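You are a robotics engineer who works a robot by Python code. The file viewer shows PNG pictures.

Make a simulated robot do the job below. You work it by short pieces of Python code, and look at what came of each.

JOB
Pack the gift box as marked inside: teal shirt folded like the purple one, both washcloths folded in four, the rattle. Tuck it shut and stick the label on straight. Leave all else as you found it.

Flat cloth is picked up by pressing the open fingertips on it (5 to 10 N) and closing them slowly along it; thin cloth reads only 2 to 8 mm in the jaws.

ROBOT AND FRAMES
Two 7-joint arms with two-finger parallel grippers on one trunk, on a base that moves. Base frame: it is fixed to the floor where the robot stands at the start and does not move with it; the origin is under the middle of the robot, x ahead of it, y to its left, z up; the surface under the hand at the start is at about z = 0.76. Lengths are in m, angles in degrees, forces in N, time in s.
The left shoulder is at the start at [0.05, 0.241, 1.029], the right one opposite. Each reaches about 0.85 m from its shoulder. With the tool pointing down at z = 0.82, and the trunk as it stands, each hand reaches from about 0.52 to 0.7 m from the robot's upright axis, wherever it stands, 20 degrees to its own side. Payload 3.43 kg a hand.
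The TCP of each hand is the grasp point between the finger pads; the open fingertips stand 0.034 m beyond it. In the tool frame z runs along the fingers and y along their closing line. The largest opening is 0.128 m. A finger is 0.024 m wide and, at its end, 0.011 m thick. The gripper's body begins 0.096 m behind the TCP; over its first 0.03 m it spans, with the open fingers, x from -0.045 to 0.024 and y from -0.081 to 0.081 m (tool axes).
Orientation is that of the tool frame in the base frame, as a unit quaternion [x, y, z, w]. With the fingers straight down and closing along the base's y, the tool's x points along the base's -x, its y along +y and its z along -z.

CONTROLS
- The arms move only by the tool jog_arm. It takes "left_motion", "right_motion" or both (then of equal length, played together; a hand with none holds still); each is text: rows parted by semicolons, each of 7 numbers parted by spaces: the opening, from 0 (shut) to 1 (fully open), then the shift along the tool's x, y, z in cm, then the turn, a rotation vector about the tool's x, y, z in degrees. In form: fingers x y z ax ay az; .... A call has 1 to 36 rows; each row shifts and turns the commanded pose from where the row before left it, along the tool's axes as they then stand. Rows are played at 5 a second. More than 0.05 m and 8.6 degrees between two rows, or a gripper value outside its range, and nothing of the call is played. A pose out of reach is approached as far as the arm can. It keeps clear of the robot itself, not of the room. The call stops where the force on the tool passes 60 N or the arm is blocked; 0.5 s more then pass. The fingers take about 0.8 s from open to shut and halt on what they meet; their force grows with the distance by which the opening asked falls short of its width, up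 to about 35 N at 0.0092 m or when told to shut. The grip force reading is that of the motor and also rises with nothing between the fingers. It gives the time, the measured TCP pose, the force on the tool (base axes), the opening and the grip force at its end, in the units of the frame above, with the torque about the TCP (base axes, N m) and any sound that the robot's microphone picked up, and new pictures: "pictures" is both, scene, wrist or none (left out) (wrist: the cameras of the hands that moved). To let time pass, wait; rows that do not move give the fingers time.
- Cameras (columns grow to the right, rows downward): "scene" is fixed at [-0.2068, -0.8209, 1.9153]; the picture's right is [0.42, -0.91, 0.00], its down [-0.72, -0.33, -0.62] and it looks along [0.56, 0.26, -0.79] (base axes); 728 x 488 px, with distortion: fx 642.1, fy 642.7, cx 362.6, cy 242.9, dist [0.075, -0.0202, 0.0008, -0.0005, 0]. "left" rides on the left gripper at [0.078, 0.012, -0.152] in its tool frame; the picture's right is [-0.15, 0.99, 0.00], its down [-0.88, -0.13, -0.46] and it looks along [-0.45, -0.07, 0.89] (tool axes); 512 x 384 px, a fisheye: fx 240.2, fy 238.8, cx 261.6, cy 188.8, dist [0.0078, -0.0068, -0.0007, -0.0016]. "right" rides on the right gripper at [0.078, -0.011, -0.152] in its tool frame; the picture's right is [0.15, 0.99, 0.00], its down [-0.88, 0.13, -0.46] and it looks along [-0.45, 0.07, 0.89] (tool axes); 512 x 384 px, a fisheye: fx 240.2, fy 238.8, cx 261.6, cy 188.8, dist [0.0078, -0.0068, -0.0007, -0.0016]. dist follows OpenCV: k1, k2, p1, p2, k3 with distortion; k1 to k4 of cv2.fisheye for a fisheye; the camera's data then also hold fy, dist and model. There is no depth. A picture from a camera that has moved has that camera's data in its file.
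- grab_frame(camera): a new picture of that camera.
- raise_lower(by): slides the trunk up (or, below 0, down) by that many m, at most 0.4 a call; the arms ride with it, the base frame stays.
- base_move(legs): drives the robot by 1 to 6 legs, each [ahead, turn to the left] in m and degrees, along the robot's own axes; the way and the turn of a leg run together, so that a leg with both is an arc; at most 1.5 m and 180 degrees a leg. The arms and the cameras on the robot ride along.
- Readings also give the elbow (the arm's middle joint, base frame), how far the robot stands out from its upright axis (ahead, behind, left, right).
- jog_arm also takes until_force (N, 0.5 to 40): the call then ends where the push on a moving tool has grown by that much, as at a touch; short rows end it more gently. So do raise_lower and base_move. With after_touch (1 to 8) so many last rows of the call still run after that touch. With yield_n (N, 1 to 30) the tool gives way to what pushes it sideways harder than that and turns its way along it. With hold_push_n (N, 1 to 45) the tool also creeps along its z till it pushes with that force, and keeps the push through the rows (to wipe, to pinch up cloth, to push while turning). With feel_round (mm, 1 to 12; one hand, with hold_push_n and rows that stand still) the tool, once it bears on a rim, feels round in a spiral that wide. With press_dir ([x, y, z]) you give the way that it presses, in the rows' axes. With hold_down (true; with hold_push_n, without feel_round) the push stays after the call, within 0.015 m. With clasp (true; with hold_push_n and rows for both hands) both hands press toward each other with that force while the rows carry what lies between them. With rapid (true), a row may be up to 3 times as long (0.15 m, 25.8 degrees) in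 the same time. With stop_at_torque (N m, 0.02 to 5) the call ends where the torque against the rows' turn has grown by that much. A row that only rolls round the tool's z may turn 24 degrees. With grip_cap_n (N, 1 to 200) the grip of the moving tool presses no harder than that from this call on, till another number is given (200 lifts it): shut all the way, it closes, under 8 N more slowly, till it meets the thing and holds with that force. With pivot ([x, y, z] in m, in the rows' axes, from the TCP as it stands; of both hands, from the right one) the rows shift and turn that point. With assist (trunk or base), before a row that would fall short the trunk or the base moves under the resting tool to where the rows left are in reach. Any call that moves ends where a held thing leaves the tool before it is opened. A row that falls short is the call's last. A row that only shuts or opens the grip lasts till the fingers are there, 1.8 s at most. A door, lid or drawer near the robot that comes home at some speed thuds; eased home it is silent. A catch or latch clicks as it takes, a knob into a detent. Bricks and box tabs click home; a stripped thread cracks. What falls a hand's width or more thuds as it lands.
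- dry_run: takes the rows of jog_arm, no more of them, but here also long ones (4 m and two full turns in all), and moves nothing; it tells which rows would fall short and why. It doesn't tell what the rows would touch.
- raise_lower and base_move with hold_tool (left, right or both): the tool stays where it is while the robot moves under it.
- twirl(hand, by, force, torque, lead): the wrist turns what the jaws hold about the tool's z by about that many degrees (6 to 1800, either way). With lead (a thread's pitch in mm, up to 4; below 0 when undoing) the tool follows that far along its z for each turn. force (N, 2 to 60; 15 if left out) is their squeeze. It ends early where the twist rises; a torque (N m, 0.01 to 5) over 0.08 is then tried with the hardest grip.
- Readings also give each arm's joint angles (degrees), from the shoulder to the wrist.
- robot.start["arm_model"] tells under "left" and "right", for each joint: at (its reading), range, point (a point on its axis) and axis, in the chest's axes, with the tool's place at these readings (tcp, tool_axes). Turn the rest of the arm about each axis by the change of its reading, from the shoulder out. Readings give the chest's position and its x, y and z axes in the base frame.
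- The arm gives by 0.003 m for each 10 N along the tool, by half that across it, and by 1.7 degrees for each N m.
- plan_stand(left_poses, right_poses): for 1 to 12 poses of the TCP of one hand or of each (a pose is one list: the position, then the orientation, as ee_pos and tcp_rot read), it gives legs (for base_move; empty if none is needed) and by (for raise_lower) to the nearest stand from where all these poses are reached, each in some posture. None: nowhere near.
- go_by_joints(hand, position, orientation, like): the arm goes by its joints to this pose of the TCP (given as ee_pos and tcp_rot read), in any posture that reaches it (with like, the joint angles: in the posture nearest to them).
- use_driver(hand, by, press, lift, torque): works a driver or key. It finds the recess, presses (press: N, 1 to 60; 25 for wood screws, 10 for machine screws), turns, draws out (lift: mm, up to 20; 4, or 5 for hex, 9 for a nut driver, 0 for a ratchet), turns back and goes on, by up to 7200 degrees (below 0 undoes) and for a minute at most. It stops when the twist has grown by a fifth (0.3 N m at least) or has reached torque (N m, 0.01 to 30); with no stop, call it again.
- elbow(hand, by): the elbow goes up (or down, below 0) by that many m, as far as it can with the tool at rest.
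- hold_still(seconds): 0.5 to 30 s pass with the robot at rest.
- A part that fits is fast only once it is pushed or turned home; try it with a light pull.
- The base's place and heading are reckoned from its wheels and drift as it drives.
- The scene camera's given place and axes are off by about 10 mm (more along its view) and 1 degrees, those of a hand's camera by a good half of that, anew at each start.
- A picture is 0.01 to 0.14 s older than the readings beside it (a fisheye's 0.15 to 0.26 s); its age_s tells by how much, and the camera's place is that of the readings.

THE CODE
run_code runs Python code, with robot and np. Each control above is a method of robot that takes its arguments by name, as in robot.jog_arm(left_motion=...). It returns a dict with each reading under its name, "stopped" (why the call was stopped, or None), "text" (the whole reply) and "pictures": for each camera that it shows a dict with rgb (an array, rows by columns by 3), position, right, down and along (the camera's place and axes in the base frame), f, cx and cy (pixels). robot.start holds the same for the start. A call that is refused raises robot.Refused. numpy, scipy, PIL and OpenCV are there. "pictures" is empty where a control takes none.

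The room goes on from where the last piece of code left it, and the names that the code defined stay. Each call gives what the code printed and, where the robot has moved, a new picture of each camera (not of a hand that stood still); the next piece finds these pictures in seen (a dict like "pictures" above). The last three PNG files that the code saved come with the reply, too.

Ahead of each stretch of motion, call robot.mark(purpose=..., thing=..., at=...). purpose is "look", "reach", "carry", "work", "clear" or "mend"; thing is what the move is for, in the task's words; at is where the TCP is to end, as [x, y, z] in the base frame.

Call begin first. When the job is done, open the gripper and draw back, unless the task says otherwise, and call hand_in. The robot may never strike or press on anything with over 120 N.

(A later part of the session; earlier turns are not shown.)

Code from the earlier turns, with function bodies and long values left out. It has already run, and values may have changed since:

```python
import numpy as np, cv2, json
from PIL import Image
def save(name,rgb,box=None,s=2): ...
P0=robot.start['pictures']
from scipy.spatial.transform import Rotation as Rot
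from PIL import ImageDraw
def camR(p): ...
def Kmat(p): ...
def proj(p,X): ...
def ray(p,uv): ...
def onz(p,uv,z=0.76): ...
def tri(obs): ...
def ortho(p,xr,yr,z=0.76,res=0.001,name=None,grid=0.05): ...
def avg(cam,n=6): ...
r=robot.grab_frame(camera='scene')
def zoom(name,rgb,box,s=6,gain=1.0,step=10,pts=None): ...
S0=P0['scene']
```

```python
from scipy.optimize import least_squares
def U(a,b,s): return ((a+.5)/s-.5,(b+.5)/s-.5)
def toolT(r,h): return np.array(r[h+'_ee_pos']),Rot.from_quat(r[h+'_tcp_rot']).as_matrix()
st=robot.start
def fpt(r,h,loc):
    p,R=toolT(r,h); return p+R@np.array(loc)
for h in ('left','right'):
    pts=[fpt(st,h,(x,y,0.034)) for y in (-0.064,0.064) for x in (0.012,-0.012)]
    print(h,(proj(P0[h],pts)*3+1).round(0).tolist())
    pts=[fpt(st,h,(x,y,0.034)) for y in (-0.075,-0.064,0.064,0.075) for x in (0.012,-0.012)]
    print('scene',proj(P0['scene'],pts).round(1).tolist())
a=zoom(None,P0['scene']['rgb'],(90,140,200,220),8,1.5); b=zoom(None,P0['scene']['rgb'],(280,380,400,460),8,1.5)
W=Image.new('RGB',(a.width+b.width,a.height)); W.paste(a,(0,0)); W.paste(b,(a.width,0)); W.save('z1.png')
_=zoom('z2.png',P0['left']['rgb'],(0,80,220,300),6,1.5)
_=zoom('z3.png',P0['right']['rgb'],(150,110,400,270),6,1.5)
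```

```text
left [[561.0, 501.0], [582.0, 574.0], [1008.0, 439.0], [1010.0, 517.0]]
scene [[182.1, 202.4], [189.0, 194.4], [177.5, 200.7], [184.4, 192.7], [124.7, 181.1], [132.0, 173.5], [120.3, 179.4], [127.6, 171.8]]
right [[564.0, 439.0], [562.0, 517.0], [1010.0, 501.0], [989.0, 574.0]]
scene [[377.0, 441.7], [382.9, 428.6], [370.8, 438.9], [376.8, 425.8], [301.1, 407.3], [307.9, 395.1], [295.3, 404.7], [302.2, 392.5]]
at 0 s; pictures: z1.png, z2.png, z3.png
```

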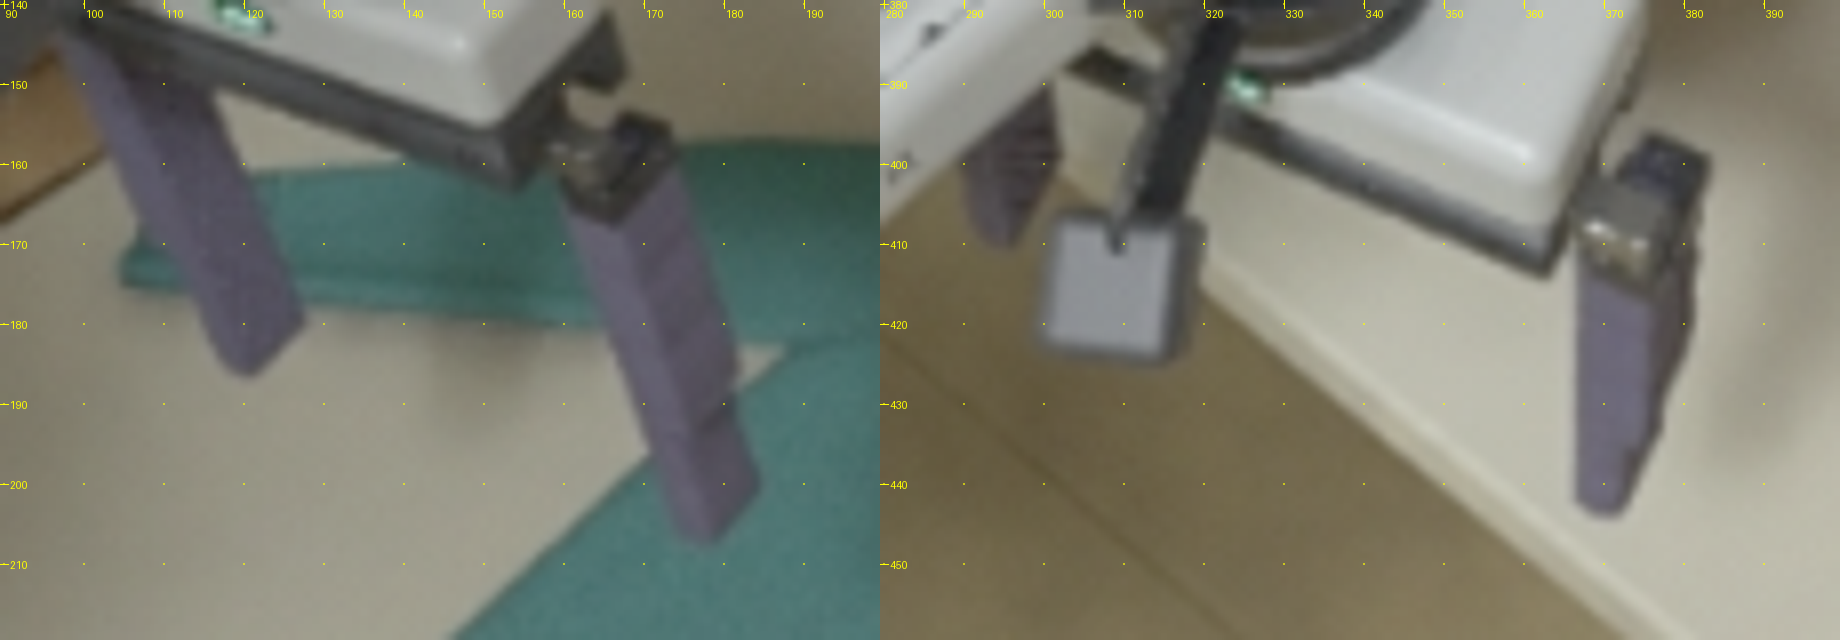

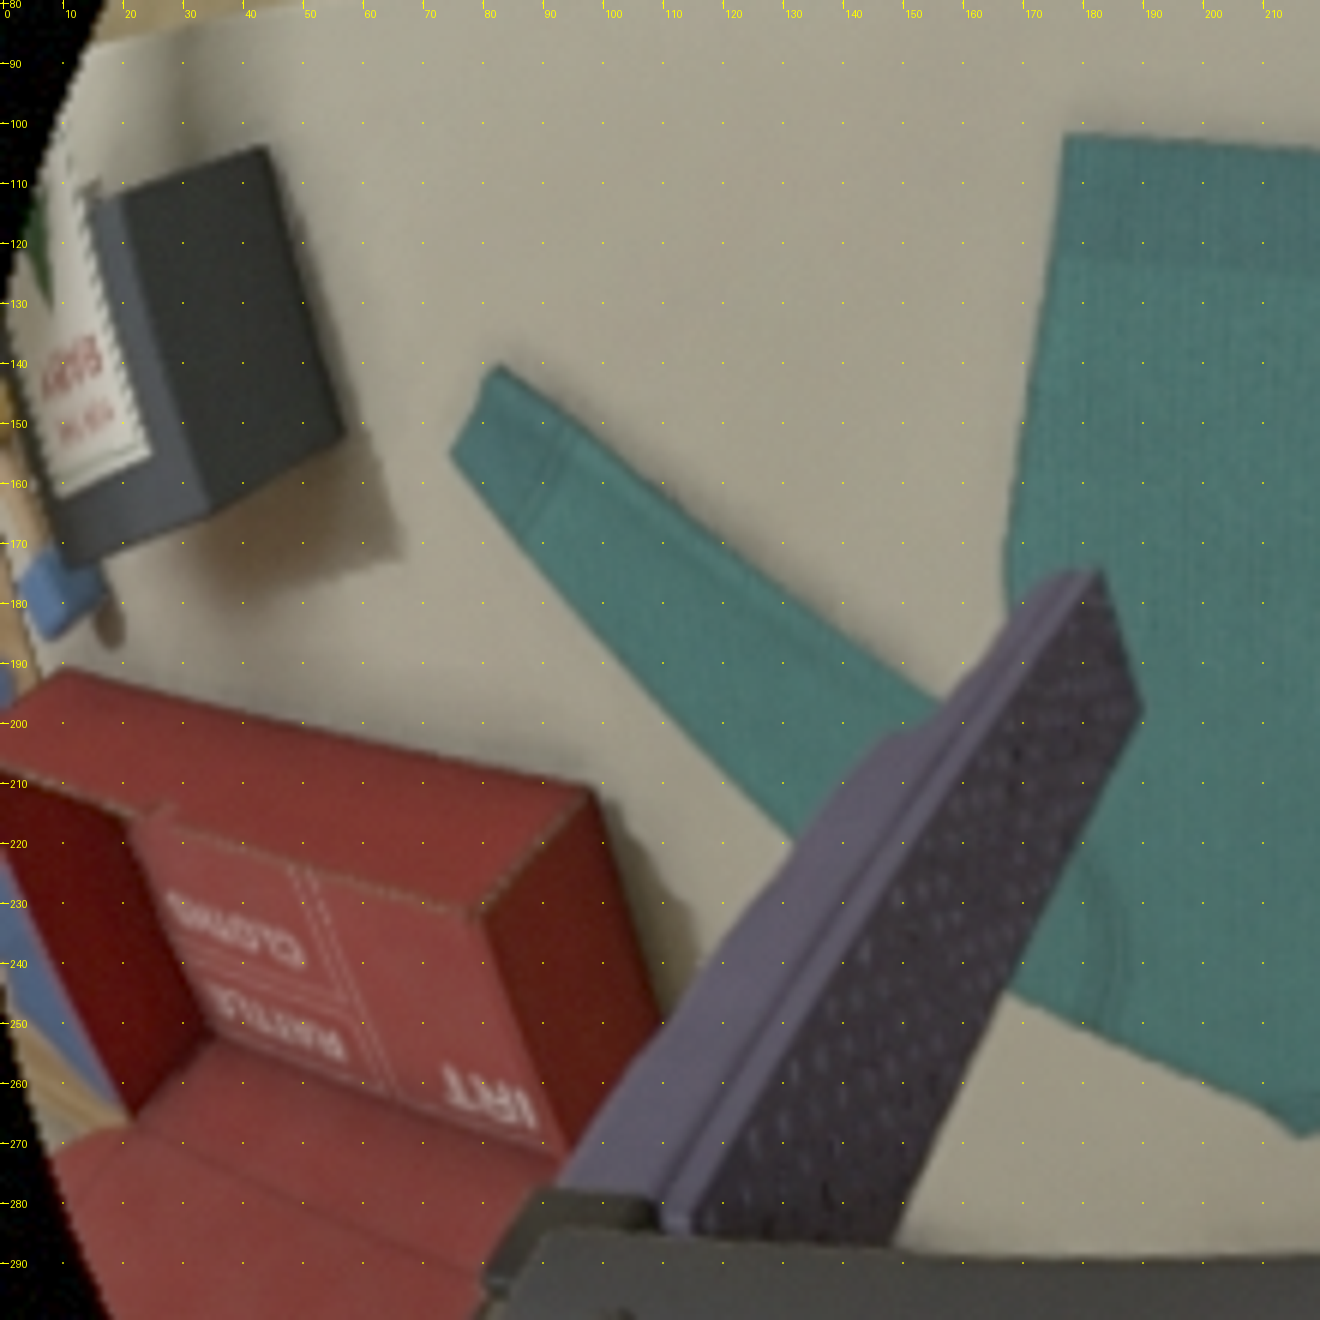

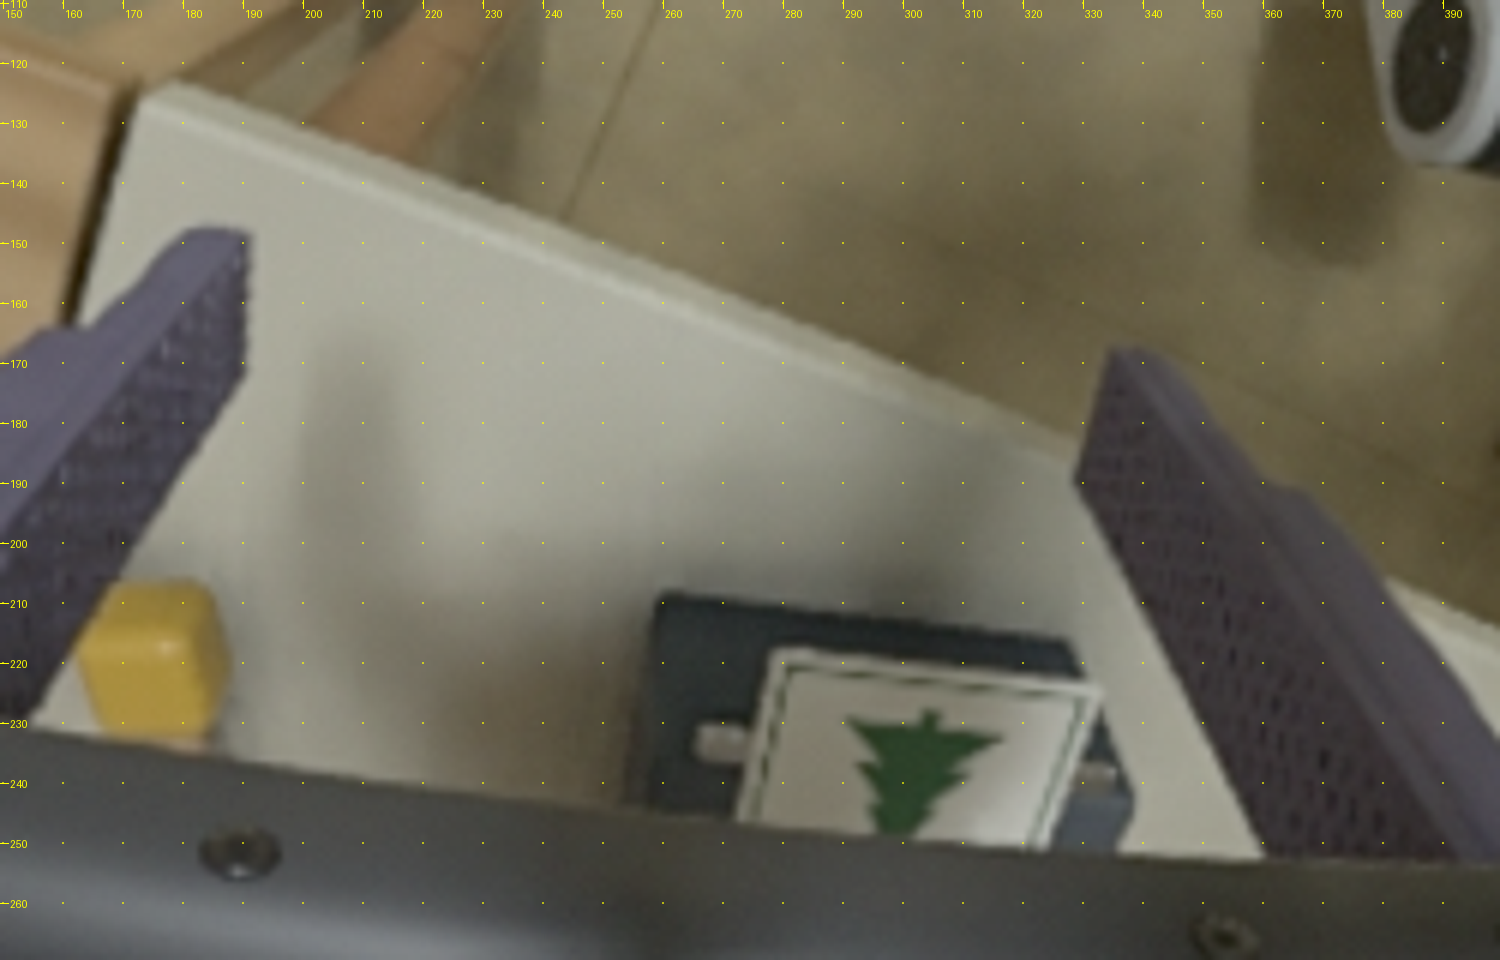

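```python
CAL={'scene':np.zeros(6),'left':np.zeros(6),'right':np.zeros(6)}
def corr(p,cam,c=None):
    c=CAL[cam] if c is None else c
    R=camR(p); u,s,vt=np.linalg.svd(R); R=u@vt
    q=dict(p); q['position']=np.array(p['position'])+R.T@c[:3]
    R2=Rot.from_rotvec(c[3:]).as_matrix()@R
    q['right'],q['down'],q['along']=R2; return q
# observations
KN=[] # (cam,pic,X,uv,sigma)
for h,uvs in (('left',[(182.7,174),(190,197.3),U(1023,465,3),U(1024,538,3)]),('right',[(191.2,148.3),(190.8,171.5),(334.5,167.5),(328.5,189.7)])):
    pts=[fpt(st,h,(x,y,0.034)) for y in (-0.064,0.064) for x in (0.0112,-0.0112)]
    for X,uv in zip(pts,uvs): KN.append((h,P0[h],X,uv,1.0))
for h,loc,uv in [('left',(0.011,-0.074,0.034),(178.5,207.5)),('left',(-0.011,-0.074,0.034),(184.5,200)),('left',(0.011,0.064,0.034),(121,186.7)),('left',(-0.011,0.064,0.034),(127.7,179.5)),
                 ('right',(0.011,-0.064,0.034),(366.5,442.5)),('right',(0.011,-0.074,0.034),(372,444)),('right',(0.011,0.064,0.034),(296,410.7))]:
    KN.append(('scene',P0['scene'],fpt(st,h,loc),uv,1.0))
S,L,R_=P0['scene'],P0['left'],P0['right']
FT={ # name:(dz above table or None,[(cam,pic,uv)])
'hemL':(0.003,[('scene',S,(131.7,231)),('left',L,U(997,363,3)),('right',R_,U(1408,813,3))]),
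'hemR':(0.003,[('scene',S,(201.7,285.3)),('left',L,(176.8,101.7)),('right',R_,U(1292,768,3))]),
'colL':(0.003,[('scene',S,(259.3,166.7)),('left',L,U(774,822,3))]),
'colR':(0.003,[('scene',S,(285.3,183)),('left',L,(216,269.2))]),
'cufR1':(0.003,[('scene',S,(290,312.5)),('left',L,(82.3,140.2))]),
'cufR2':(0.003,[('scene',S,(309.5,309.5)),('left',L,(74.3,155))]),
'cufL1':(0.003,[('scene',S,(104.3,175)),('left',L,U(1253,538,3)),('right',R_,U(1424,877,3))]),
'pitL':(0.003,[('scene',S,(188,182.7)),('left',L,U(954,665,3))]),
'tabR':(0.0,[('scene',S,U(1008,1196,2.5)),('right',R_,(173,126.5))]),
'tabL':(0.0,[('scene',S,(49.5,194)),('left',L,U(1356,378,3))]),
'boxFLb':(0.0,[('scene',S,(335,264.5)),('left',L,(98,210.5))]),
'boxFRb':(0.0,[('scene',S,(472.5,358.3)),('left',L,(10,191))]),
'boxFLt':(None,[('scene',S,(333.7,243.3)),('left',L,(79.5,232))]),
'boxBRt':(None,[('scene',S,(533,264.5)),('left',L,(21.5,266))]),
'markT':(0.004,[('scene',S,(460.5,250)),('left',L,(65.5,262))]),
'labFR':(None,[('scene',S,(365,334.5)),('left',L,(9,162.5))]),
'dispFR':(None,[('scene',S,(380,328.5)),('left',L,(12,174.5))]),
'dispFL':(None,[('scene',S,(327,306.7)),('left',L,(34.5,165.3))]),
}
ZT=0.76; ZTs=0.01
def bundle(verbose=True):
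    global ZTfit,FX
    names=list(FT); X0=[]
    for n in names:
        X0.append(tri([(corr(p,c),uv) for c,p,uv in FT[n][1]])[0] if len(FT[n][1])>1 else onz(corr(FT[n][1][0][1],FT[n][1][0][0]),FT[n][1][0][2],ZT)[0])
    def res(v):
        C={'scene':v[0:6],'left':v[6:12],'right':v[12:18]}; zt=v[18]; Xs=v[19:].reshape(-1,3); o=[]
        o+=list(C['scene']/np.array([.008,.008,.015,.012,.012,.012]))
        for h in('left','right'): o+=list(C[h]/np.array([.004,.004,.007,.008,.008,.008]))
        o.append((zt-ZT)/ZTs)
        for c,p,X,uv,sg in KN: o+=list((proj(corr(p,c,C[c]),X)[0]-uv)/sg)
        for n,X in zip(names,Xs):
            if FT[n][0] is not None: o.append((X[2]-zt-FT[n][0])/0.0015)
            for c,p,uv in FT[n][1]: o+=list((proj(corr(p,c,C[c]),X)[0]-uv)/0.7)
        return np.array(o)
    v0=np.r_[CAL['scene'],CAL['left'],CAL['right'],ZT,np.ravel(X0)]
    s=least_squares(res,v0,loss='soft_l1',x_scale=0.01)
    v=s.x; CAL['scene'],CAL['left'],CAL['right']=v[0:6],v[6:12],v[12:18]; ZTfit=v[18]; FX=dict(zip(names,v[19:].reshape(-1,3)))
    if verbose:
        for c in CAL: print(c,(CAL[c][:3]*1000).round(1),np.degrees(CAL[c][3:]).round(2))
        print('zt',ZTfit,'cost',s.cost)
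        for n in names: print(n,FX[n].round(4),[round(float(np.linalg.norm(proj(corr(p,c),FX[n])[0]-uv)),1) for c,p,uv in FT[n][1]])
        print([round(float(np.linalg.norm(proj(corr(p,c),X)[0]-uv)),1) for c,p,X,uv,sg in KN])
bundle()
```

```text
scene [ 6.   0.1 -6.4] [-0.39 -0.18 -0.27]
left [-1.9 -7.1 10.5] [ 0.07 -0.51  0.46]
right [-1.7  0.2 -7.6] [ 0.05 -0.16 -0.11]
zt 0.758152857130561 cost 10.013022104312476
hemL [0.4377 0.0535 0.7616] [0.2, 0.2, 0.3]
hemR [ 0.375  -0.1762  0.7608] [0.3, 0.1, 0.4]
colL [ 0.7437 -0.1055  0.7608] [0.3, 0.2]
colR [ 0.7208 -0.1927  0.7607] [0.3, 0.3]
cufR1 [ 0.3938 -0.3845  0.7609] [0.3, 0.2]
cufR2 [ 0.4169 -0.419   0.7613] [0.1, 0.2]
cufL1 [0.559  0.2265 0.761 ] [0.4, 0.3, 0.6]
pitL [0.6211 0.0243 0.7612] [0.2, 0.1]
tabR [ 0.1752 -0.732   0.7583] [0.2, 0.2]
tabL [0.4557 0.3047 0.7579] [0.7, 0.6]
boxFLb [ 0.5458 -0.4164  0.7593] [0.6, 0.5]
boxFRb [ 0.4522 -0.77    0.7582] [0.1, 0.2]
boxFLt [ 0.5465 -0.4154  0.8363] [0.1, 0.1]
boxBRt [ 0.6661 -0.8192  0.8382] [0.3, 0.6]
markT [ 0.6996 -0.6589  0.7623] [0.3, 0.3]
labFR [ 0.3726 -0.5684  0.8325] [0.3, 0.3]
dispFR [ 0.4005 -0.588   0.8256] [0.1, 0.1]
dispFL [ 0.4001 -0.4719  0.8296] [0.0, 0.0]
[0.4, 0.3, 0.7, 0.6, 0.2, 0.3, 0.4, 0.2, 0.9, 0.6, 0.2, 0.2, 0.6, 0.5, 0.9]
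at 0 s; pictures: none, as the robot has not moved
```

```python
TH=np.radians(-15.0); RT=Rot.from_euler('z',TH).as_matrix(); ZT0=0.758
def W(u,v,h=0.0): return RT@np.array([u,v,0.])+np.array([0,0,ZT0+h])
def TB(X):
    X=np.atleast_2d(X); o=X@RT; o[:,2]-=ZT0; return o
def top(p,ur,vr,h=0.0,res=0.001,name=None,grid=0.05,gain=1.3,marks=None):
    us=np.arange(ur[1],ur[0],-res); vs=np.arange(vr[1],vr[0],-res)
    V,Uu=np.meshgrid(vs,us)
    X=np.stack([Uu.ravel(),V.ravel(),np.zeros(Uu.size)],1)@RT.T+np.array([0,0,ZT0+h])
    uv=proj(p,X).astype(np.float32)
    im=cv2.remap(p['rgb'],uv[:,0].reshape(V.shape),uv[:,1].reshape(V.shape),cv2.INTER_CUBIC)
    I=Image.fromarray(np.clip(255*(im/255.)**(1/gain),0,255).astype(np.uint8)); D=ImageDraw.Draw(I,'RGBA')
    if grid:
        for g in np.arange(np.ceil(ur[0]/grid)*grid,ur[1],grid):
            r=(ur[1]-g)/res; D.line([(0,r),(I.width,r)],fill=(255,255,0,60)); D.text((2,r),f'{g:.2f}',fill=(255,255,0,255))
        for g in np.arange(np.ceil(vr[0]/grid)*grid,vr[1],grid):
            c=(vr[1]-g)/res; D.line([(c,0),(c,I.height)],fill=(255,255,0,60)); D.text((c+2,2),f'{g:.2f}',fill=(255,255,0,255))
    if marks:
        for u,v in marks:
            c=(vr[1]-v)/res; r=(ur[1]-u)/res; D.ellipse([c-4,r-4,c+4,r+4],outline=(0,255,255,255),width=2)
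    if name: I.save(name)
    return I
for n in FX: print(n,TB(FX[n])[0].round(4))
_=top(corr(S,'scene'),(0.3,1.05),(-0.75,0.5),0.003,0.0008,'o1.png')
_=top(corr(L,'left'),(0.3,0.85),(-0.5,0.5),0.003,0.0007,'o2.png')
```

```text
hemL [0.4089 0.165  0.0036]
hemR [ 0.4078 -0.0732  0.0028]
colL [0.7456 0.0905 0.0028]
colR [7.461e-01 4.000e-04 2.700e-03]
cufR1 [ 0.4799 -0.2694  0.0029]
cufR2 [ 0.5111 -0.2969  0.0033]
cufL1 [0.4813 0.3635 0.003 ]
pitL [0.5936 0.1842 0.0032]
tabR [ 3.587e-01 -6.617e-01  3.000e-04]
tabL [ 3.613e-01  4.122e-01 -1.000e-04]
boxFLb [ 0.635  -0.2609  0.0013]
boxFRb [ 6.361e-01 -6.268e-01  2.000e-04]
boxFLt [ 0.6354 -0.2598  0.0783]
boxBRt [ 0.8554 -0.6189  0.0802]
markT [ 0.8463 -0.4553  0.0043]
labFR [ 0.507  -0.4526  0.0745]
dispFR [ 0.539  -0.4643  0.0676]
dispFL [ 0.5086 -0.3523  0.0716]
at 0 s; pictures: o1.png, o2.png
```

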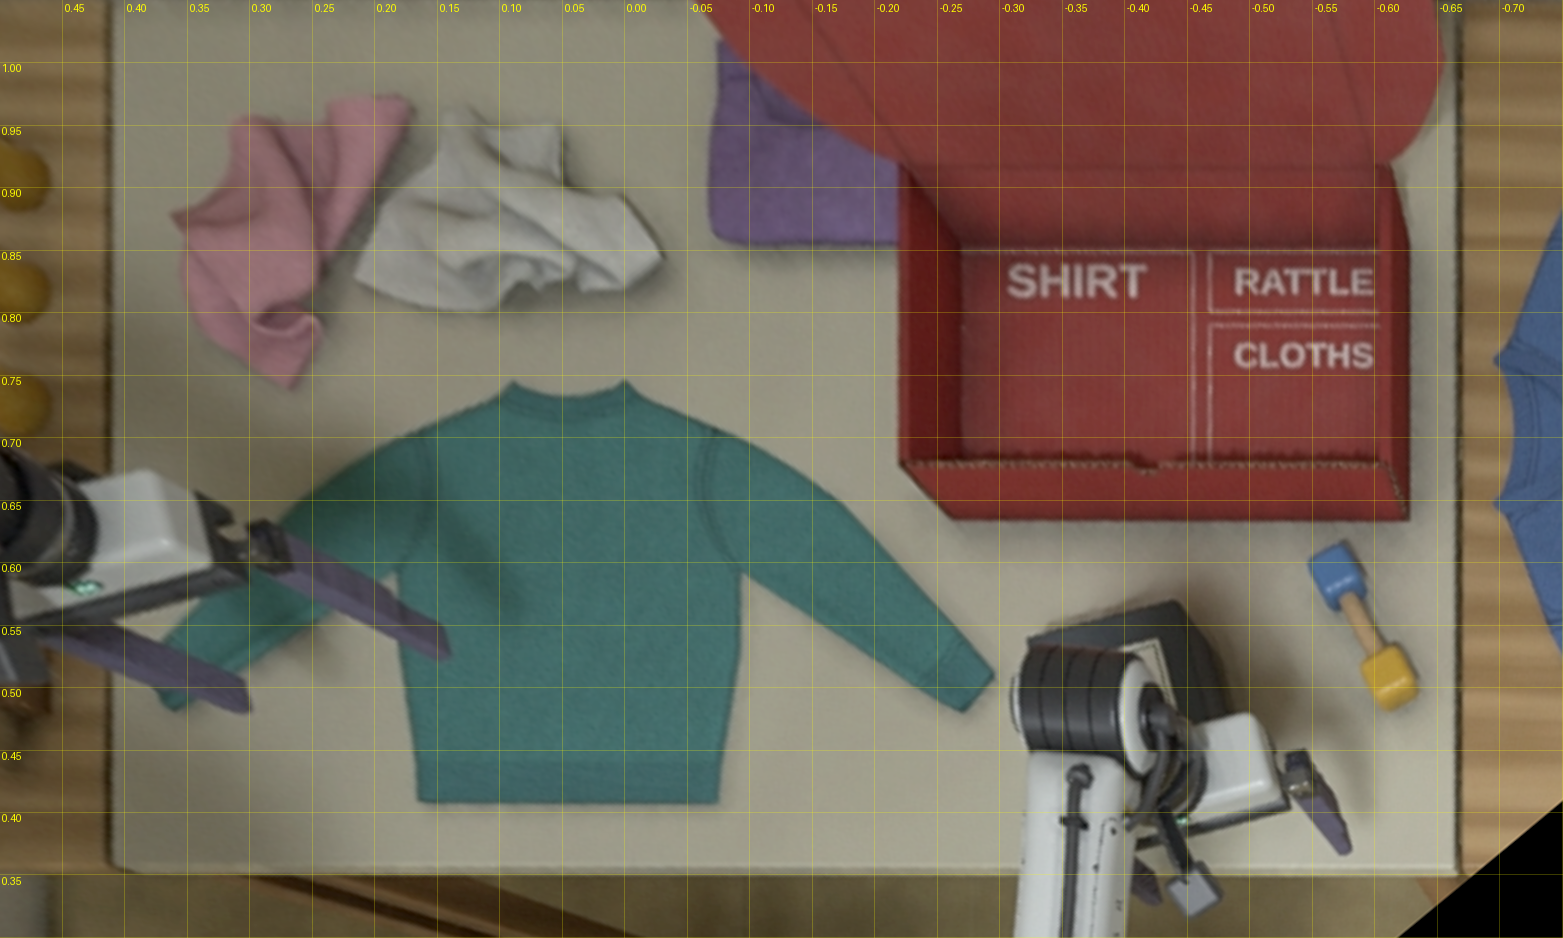

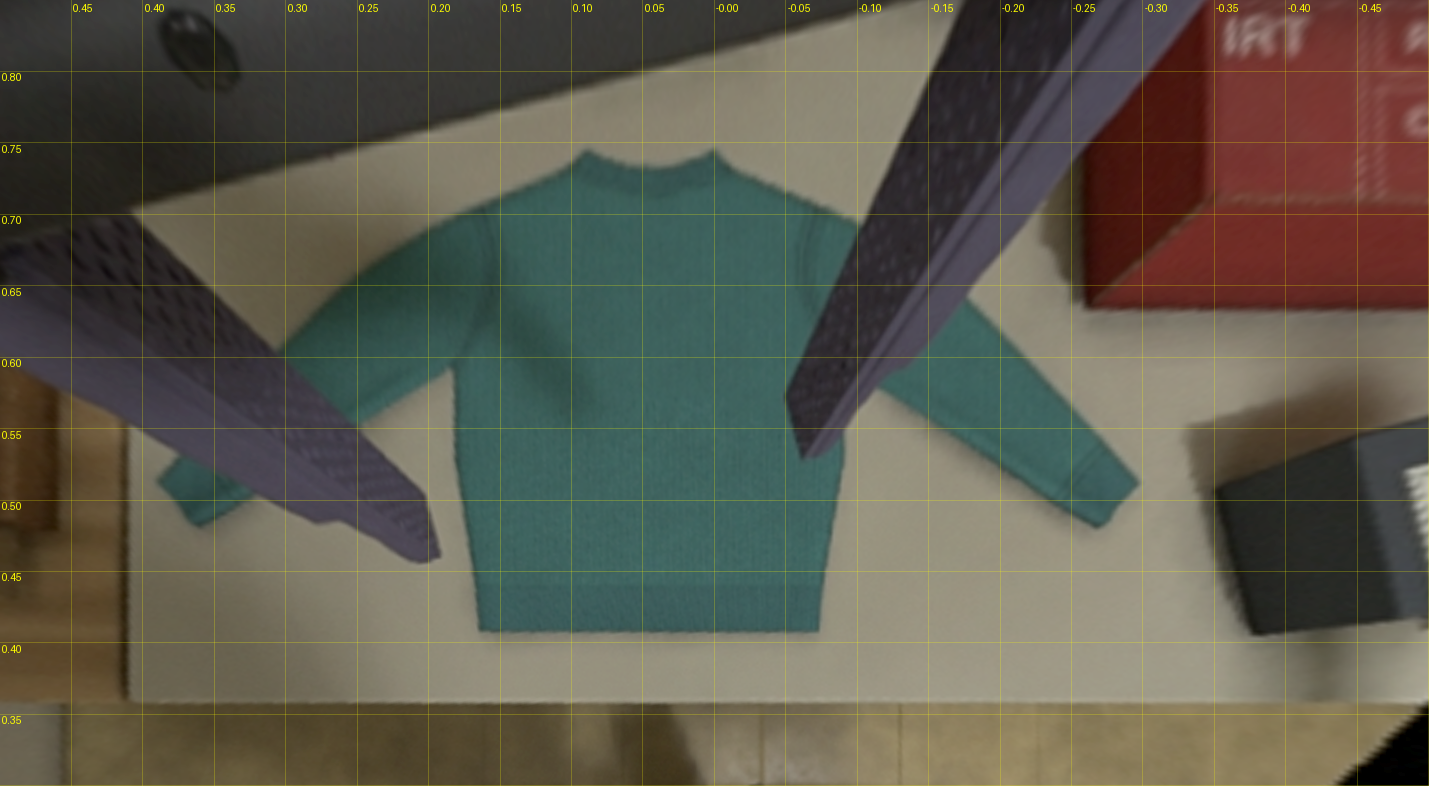

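```python
AM=robot.start['arm_model']
def rodr(a,t):
    K=np.array([[0,-a[2],a[1]],[a[2],0,-a[0]],[-a[1],a[0],0]]); return np.eye(3)+np.sin(t)*K+(1-np.cos(t))*K@K
for h in AM:
    for k in ('at','range','point','axis','tcp','tool_axes'): AM[h][k]=np.array(AM[h][k],float)
    AM[h]['axis']/=np.linalg.norm(AM[h]['axis'],axis=1)[:,None]
def fk(h,q):
    m=AM[h]; R=np.eye(3); t=np.zeros(3); pts=[]; axs=[]
    for i in range(7):
        a=m['axis'][i]; p=m['point'][i]; pts.append(R@p+t); axs.append(R@a)
        Ri=rodr(a,np.radians(q[i]-m['at'][i])); t=R@(p-Ri@p)+t; R=R@Ri
    return R@m['tcp']+t, R@m['tool_axes'].T, np.array(pts), np.array(axs)
def ik(h,p,Rw,q0,it=60,marg=3):
    q=np.array(q0,float); lo=AM[h]['range'][:,0]+marg; hi=AM[h]['range'][:,1]-marg
    for i in range(it):
        P,R,pts,axs=fk(h,q); e=np.r_[p-P,0.25*Rot.from_matrix(Rw@R.T).as_rotvec()]
        if np.linalg.norm(e)<3e-4: break
        J=np.r_[np.cross(axs,P-pts).T,0.25*axs.T]
        w=np.ones(7)
        for _ in range(2):
            Jw=J*w; dq=w*(Jw.T@np.linalg.solve(Jw@Jw.T+4e-4*np.eye(6),e))
            w[((q<=lo+1e-6)&(dq<0))|((q>=hi-1e-6)&(dq>0))]=0
        dq=np.degrees(dq); s=np.abs(dq).max()
        if s>15: dq*=15/s
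        q=np.clip(q+dq,lo,hi)
    return q,float(np.linalg.norm(e))
for h in AM:
    P,R,pts,axs=fk(h,AM[h]['at']); print(h,P,np.linalg.norm(pts[3]-pts[1]),np.linalg.norm(pts[5]-pts[3]),np.linalg.norm(P-pts[5]))
    P,R,pts,axs=fk(h,[0,0,0,0,0,0,0]); print(pts.round(3),axs.round(2),P.round(3),R.round(2))
RD=np.diag([-1.,1,-1])
def ori(yaw=0,pitch=0,roll=0):
    "table axes; yaw about up; pitch>0: fingers lean forward (away from camera side); roll>0: fingers lean to the left"
    return RT@Rot.from_euler('z',yaw,degrees=True).as_matrix()@Rot.from_euler('y',-pitch,degrees=True).as_matrix()@Rot.from_euler('x',roll,degrees=True).as_matrix()@RD
rng=np.random.default_rng(0)
for h in ('left',):
  for dz in (0,):
    for pit in (0,30):
        print(h,'pitch',pit)
        Rw=RT.T@ori(0,pit)
        for x in np.arange(0.85,0.2,-0.05):
            s=''
            for y in np.arange(0.6,-0.45,-0.05):
                tip=np.array([x,y,0.76-1.0284-dz]); p=tip-0.034*Rw[:,2]
                q,e=ik(h,p,Rw,AM[h]['at'],40)
                s+='#' if e<2e-3 else '.'
            print(f'{x:.2f}',s)
```

```text
left [ 0.4373 -0.055  -0.0525] 0.31060779127381855 0.3006401337147121 0.23600004237287753
[[ 0.05   0.177  0.   ]
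 [ 0.05   0.241  0.   ]
 [ 0.05   0.241 -0.093]
 [ 0.07   0.241 -0.31 ]
 [ 0.05   0.241 -0.406]
 [ 0.05   0.241 -0.61 ]
 [ 0.05   0.241 -0.665]] [[ 0. -1.  0.]
 [ 1.  0. -0.]
 [ 0.  0.  1.]
 [ 0. -1.  0.]
 [ 0.  0.  1.]
 [ 0. -1.  0.]
 [ 0.  0.  1.]] [ 0.05   0.241 -0.846] [[-1.  0. -0.]
 [ 0.  1. -0.]
 [ 0. -0. -1.]]
right [ 0.1702 -0.6029 -0.1009] 0.3106430910224787 0.3006068196165882 0.23600002118643973
[[ 0.05  -0.177  0.   ]
 [ 0.05  -0.241  0.   ]
 [ 0.05  -0.241 -0.093]
 [ 0.07  -0.241 -0.31 ]
 [ 0.05  -0.241 -0.406]
 [ 0.05  -0.241 -0.61 ]
 [ 0.05  -0.241 -0.665]] [[ 0. -1.  0.]
 [-1.  0. -0.]
 [ 0. -0. -1.]
 [ 0. -1.  0.]
 [ 0. -0. -1.]
 [ 0. -1. -0.]
 [ 0.  0. -1.]] [ 0.05  -0.241 -0.846] [[-1. -0.  0.]
 [-0.  1.  0.]
 [-0.  0. -1.]]
left pitch 0
0.85 .....................
0.80 .....................
0.75 .....................
0.70 .....................
0.65 .......###...........
0.60 .....########........
0.55 ....##########.......
0.50 ...############......
0.45 ..##############.....
0.40 ..##############.....
0.35 ..##############.....
0.30 ..##############.....
0.25 ..###.....######.....
left pitch 30
0.85 .....................
0.80 .....................
0.75 .....#######.........
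0.70 ....##########.......
0.65 ...############......
0.60 ..##############.....
0.55 ..##############.....
0.50 ..##############.....
0.45 ..##############.....
0.40 ..####....######.....
0.35 ..##.......#####.....
0.30 ...#........###......
0.25 ###.........##.......
at 0 s; pictures: none, as the robot has not moved
```

```python
from scipy.spatial.transform import Slerp
from scipy.interpolate import PchipInterpolator
ST=dict(robot.start); OPEN={'left':1.0,'right':1.0}
DR=np.eye(3); DT=np.zeros(3)   # odometry -> true world correction
def o2w(p,R=None): 
    return (DR@p+DT) if R is None else (DR@p+DT,DR@R)
def w2o(p,R): return DR.T@(p-DT),DR.T@R
def cur(h):
    p,R=toolT(ST,h); return o2w(p,R)
def tipT(h):
    p,R=cur(h); return TB(p+0.034*R[:,2])[0]
def pose(u,v,hh,yaw=0,pitch=0,roll=0,R=None):
    "fingertip at table coords -> TCP pose (world)"
    R=ori(yaw,pitch,roll) if R is None else R
    return W(u,v,hh)-0.034*R[:,2],R
def lean(yaw,du=0,dv=0):
    "tool yawed, then fingers leaned by du deg toward +u and dv deg toward +v"
    return RT@Rot.from_rotvec(np.radians([dv,-du,0])).as_matrix()@Rot.from_euler('z',yaw,degrees=True).as_matrix()@RD
def torows(h,seq,start=None):
    p,R=cur(h) if start is None else start; out=[]
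    for P,Q,o in seq:
        d=R.T@(P-p)*100; a=np.degrees(Rot.from_matrix(R.T@Q).as_rotvec())
        out.append(f'{o:.4f} '+' '.join(f'{x:.3f}' for x in np.r_[d,a])); p,R=P,Q
    return '; '.join(out)
def dry(h,ps,o=0.3):
    r=robot.dry_run(**{h+'_motion':torows(h,[(p,R,o) for p,R in ps])}); return r['text']
for x,y in ((0.40,0.1),(0.33,0.1),(0.28,0.1),(0.28,0.0),(0.33,-0.25)):
    print(x,y,dry('left',[(np.array([x,y,0.9]),RD),(np.array([x,y,0.792]),RD)]))
for x,y in ((0.40,-0.1),(0.33,-0.1),(0.28,-0.1),(0.38,0.19),(0.38,0.35)):
    print(x,y,dry('right',[(np.array([0.38,-0.3,0.9]),RD),(np.array([x,y,0.85]),RD),(np.array([x,y,0.792]),RD)]))
for uv in [(50,275),(85,325),(60,400),(20,420)]:
    print(uv,[onz(corr(S,'scene'),uv,z)[0].round(3).tolist() for z in (0.8,0.95,1.1)])
```

```text
0.4 0.1 every row is in reach
0.33 0.1 every row is in reach
0.28 0.1 every row is in reach
0.28 0.0 every row is in reach
0.33 -0.25 left hand would fall short: row 1, 2 (row 1: the arm would meet the robot's body; short by 0.11 m and 0.0 degrees; no clear posture reaches the last pose from here; it does with the tool turned by [-30.0, 0.0, 0.0] degrees about the base axes; with assist the robot looks for a place from which the rows are in reach)
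0.4 -0.1 right hand would fall short: row 2, 3 (row 2: the arm would meet the other arm; short by 0.062 m and 0.0 degrees; the last pose is in reach with the trunk moved by 0.15 m; with assist the robot looks for a place from which the rows are in reach)
0.33 -0.1 every row is in reach
0.28 -0.1 every row is in reach
0.38 0.19 right hand would fall short: row 2, 3 (row 2: the arm would meet the other arm; short by 0.331 m and 0.0 degrees; no clear posture reaches the last pose from here; it does with the tool turned by [15.0, 0.0, 0.0] degrees about the base axes; with assist the robot looks for a place from which the rows are in reach)
0.38 0.35 right hand would fall short: row 2, 3 (row 2: the arm would meet the other arm; short by 0.49 m and 0.0 degrees; no clear posture reaches the last pose from here; with assist the robot looks for a place from which the rows are in reach)
(50, 275) [[0.249, 0.104, 0.8], [0.187, -0.02, 0.95], [0.126, -0.145, 1.1]]
(85, 325) [[0.18, -0.042, 0.8], [0.128, -0.147, 0.95], [0.076, -0.252, 1.1]]
(60, 400) [[0.035, -0.106, 0.8], [0.003, -0.203, 0.95], [-0.03, -0.3, 1.1]]
(20, 420) [[-0.022, -0.068, 0.8], [-0.047, -0.17, 0.95], [-0.072, -0.272, 1.1]]
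at 0 s; pictures: scene
```

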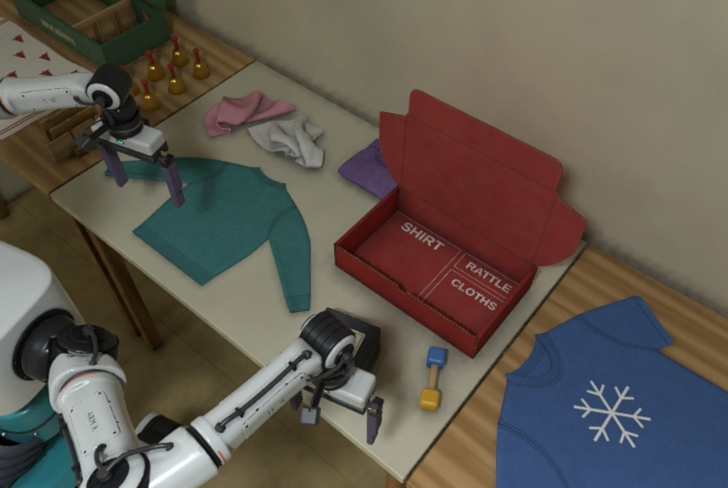

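```python
PICS=[]
def upd(r,show=True):
    global ST
    for k,v in r.items():
        if k not in('pictures','text'): ST[k]=v
    if show:
        print('t',r.get('time'),'stopped',r.get('stopped'))
        for h in('left','right'):
            print(' ',h,'tip',tipT(h).round(4),'open',ST[h+'_opening'],'grip',ST[h+'_grasp_force'],'F',ST[h+'_wrist_force'],'q',ST[h+'_joint angles'])
        ex={k:v for k,v in r.items() if k not in robot.start and k!='taken'}
        if ex: print(' ',ex)
    return r
def wpic(p,cam):
    q=corr(p,cam)
    if cam!='scene':
        q['position']=DR@q['position']+DT
        for k in('right','down','along'): q[k]=DR@q[k]
    return q
def snap(cam):
    return wpic(robot.grab_frame(camera=cam)['pictures'][cam],cam)
robot.mark(purpose='reach',thing='teal shirt',at=W(0.5,-0.27,0.034).tolist())
r=upd(robot.base_move(legs=[[0.12,-15]])); print(r['text'])
```

```text
t 1.5 stopped None
  left tip [ 0.5553 -0.0435  0.1845] open 0.1276 grip 0.0 F [0.0, -0.2, 0.6] q [109.6, -0.4, -81.6, 70.7, -73.8, 103.8, -105.4]
  right tip [ 0.2832 -0.5888  0.136 ] open 0.1279 grip 0.1 F [0.7, 0.1, -0.3] q [55.0, 132.4, -55.3, 104.7, 113.8, -90.9, -20.4]
time: 1.5
left_ee_pos: [0.5251, -0.1857, 0.9765]
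left_tcp_rot: [0.133, 0.991, 0.0, 0.0]
left_wrist_force: [0.0, -0.2, 0.6]
left_wrist_torque: [-0.01, -0.02, -0.04]
left_opening: 0.1276
left_grasp_force: 0.0
left_joint angles: [109.6, -0.4, -81.6, 70.7, -73.8, 103.8, -105.4]
left_elbow: [0.5049, 0.1031, 1.1351]
right_ee_pos: [0.1212, -0.642, 0.928]
right_tcp_rot: [0.134, 0.991, 0.0, 0.0]
right_wrist_force: [0.7, 0.1, -0.3]
right_wrist_torque: [0.02, 0.0, -0.04]
right_opening: 0.1279
right_grasp_force: 0.1
right_joint angles: [55.0, 132.4, -55.3, 104.7, 113.8, -90.9, -20.4]
right_elbow: [-0.1123, -0.4517, 1.1521]
trunk travel left (down, up): [-0.2, 0.201]
robot x, y, heading: [0.1199, -0.0156, -15.3]
stands out: [0.482, 0.28, 0.292, 0.684]
chest position: [0.1179, -0.0173, 1.0286]
chest axes: [[0.964, -0.2659, -0.0002], [0.2659, 0.964, 0.0], [0.0002, -0.0001, 1.0]]
at 2 s; pictures: scene, right, left
```

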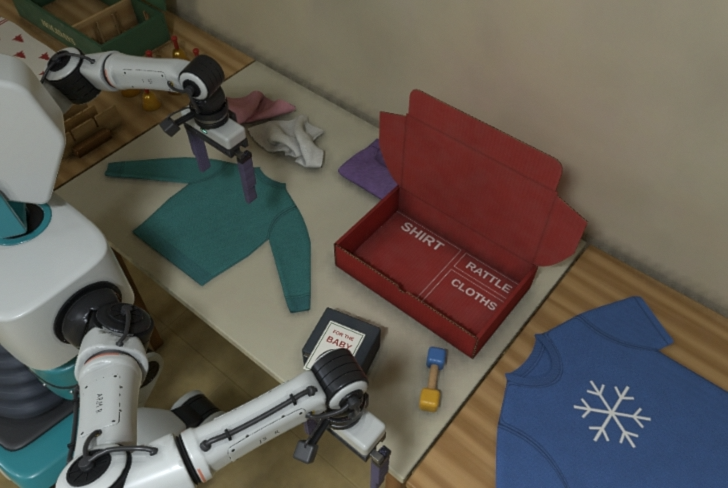

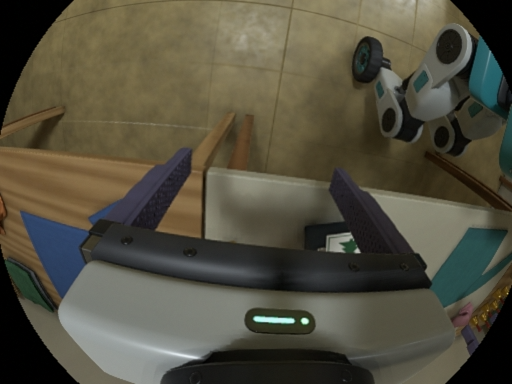

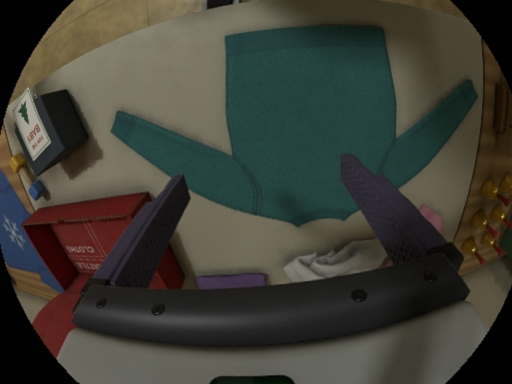

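```python
L1raw=seen['left']; R1raw=seen['right']; S1=corr(seen['scene'],'scene')
L1=wpic(L1raw,'left')
_=top(L1,(0.3,0.95),(-0.7,0.5),0.003,0.0008,'o1.png',marks=[TB(FX[n])[0][:2] for n in FX if FT[n][0] is not None])
_=zoom('z1.png',L1['rgb'],(0,10,260,300),5,1.4,pts=proj(L1,np.array(list(FX.values()))))
_=zoom('z2.png',L1['rgb'],(250,10,512,300),5,1.4,pts=proj(L1,np.array(list(FX.values()))))
```

```text
at 2 s; pictures: o1.png, z1.png, z2.png
```

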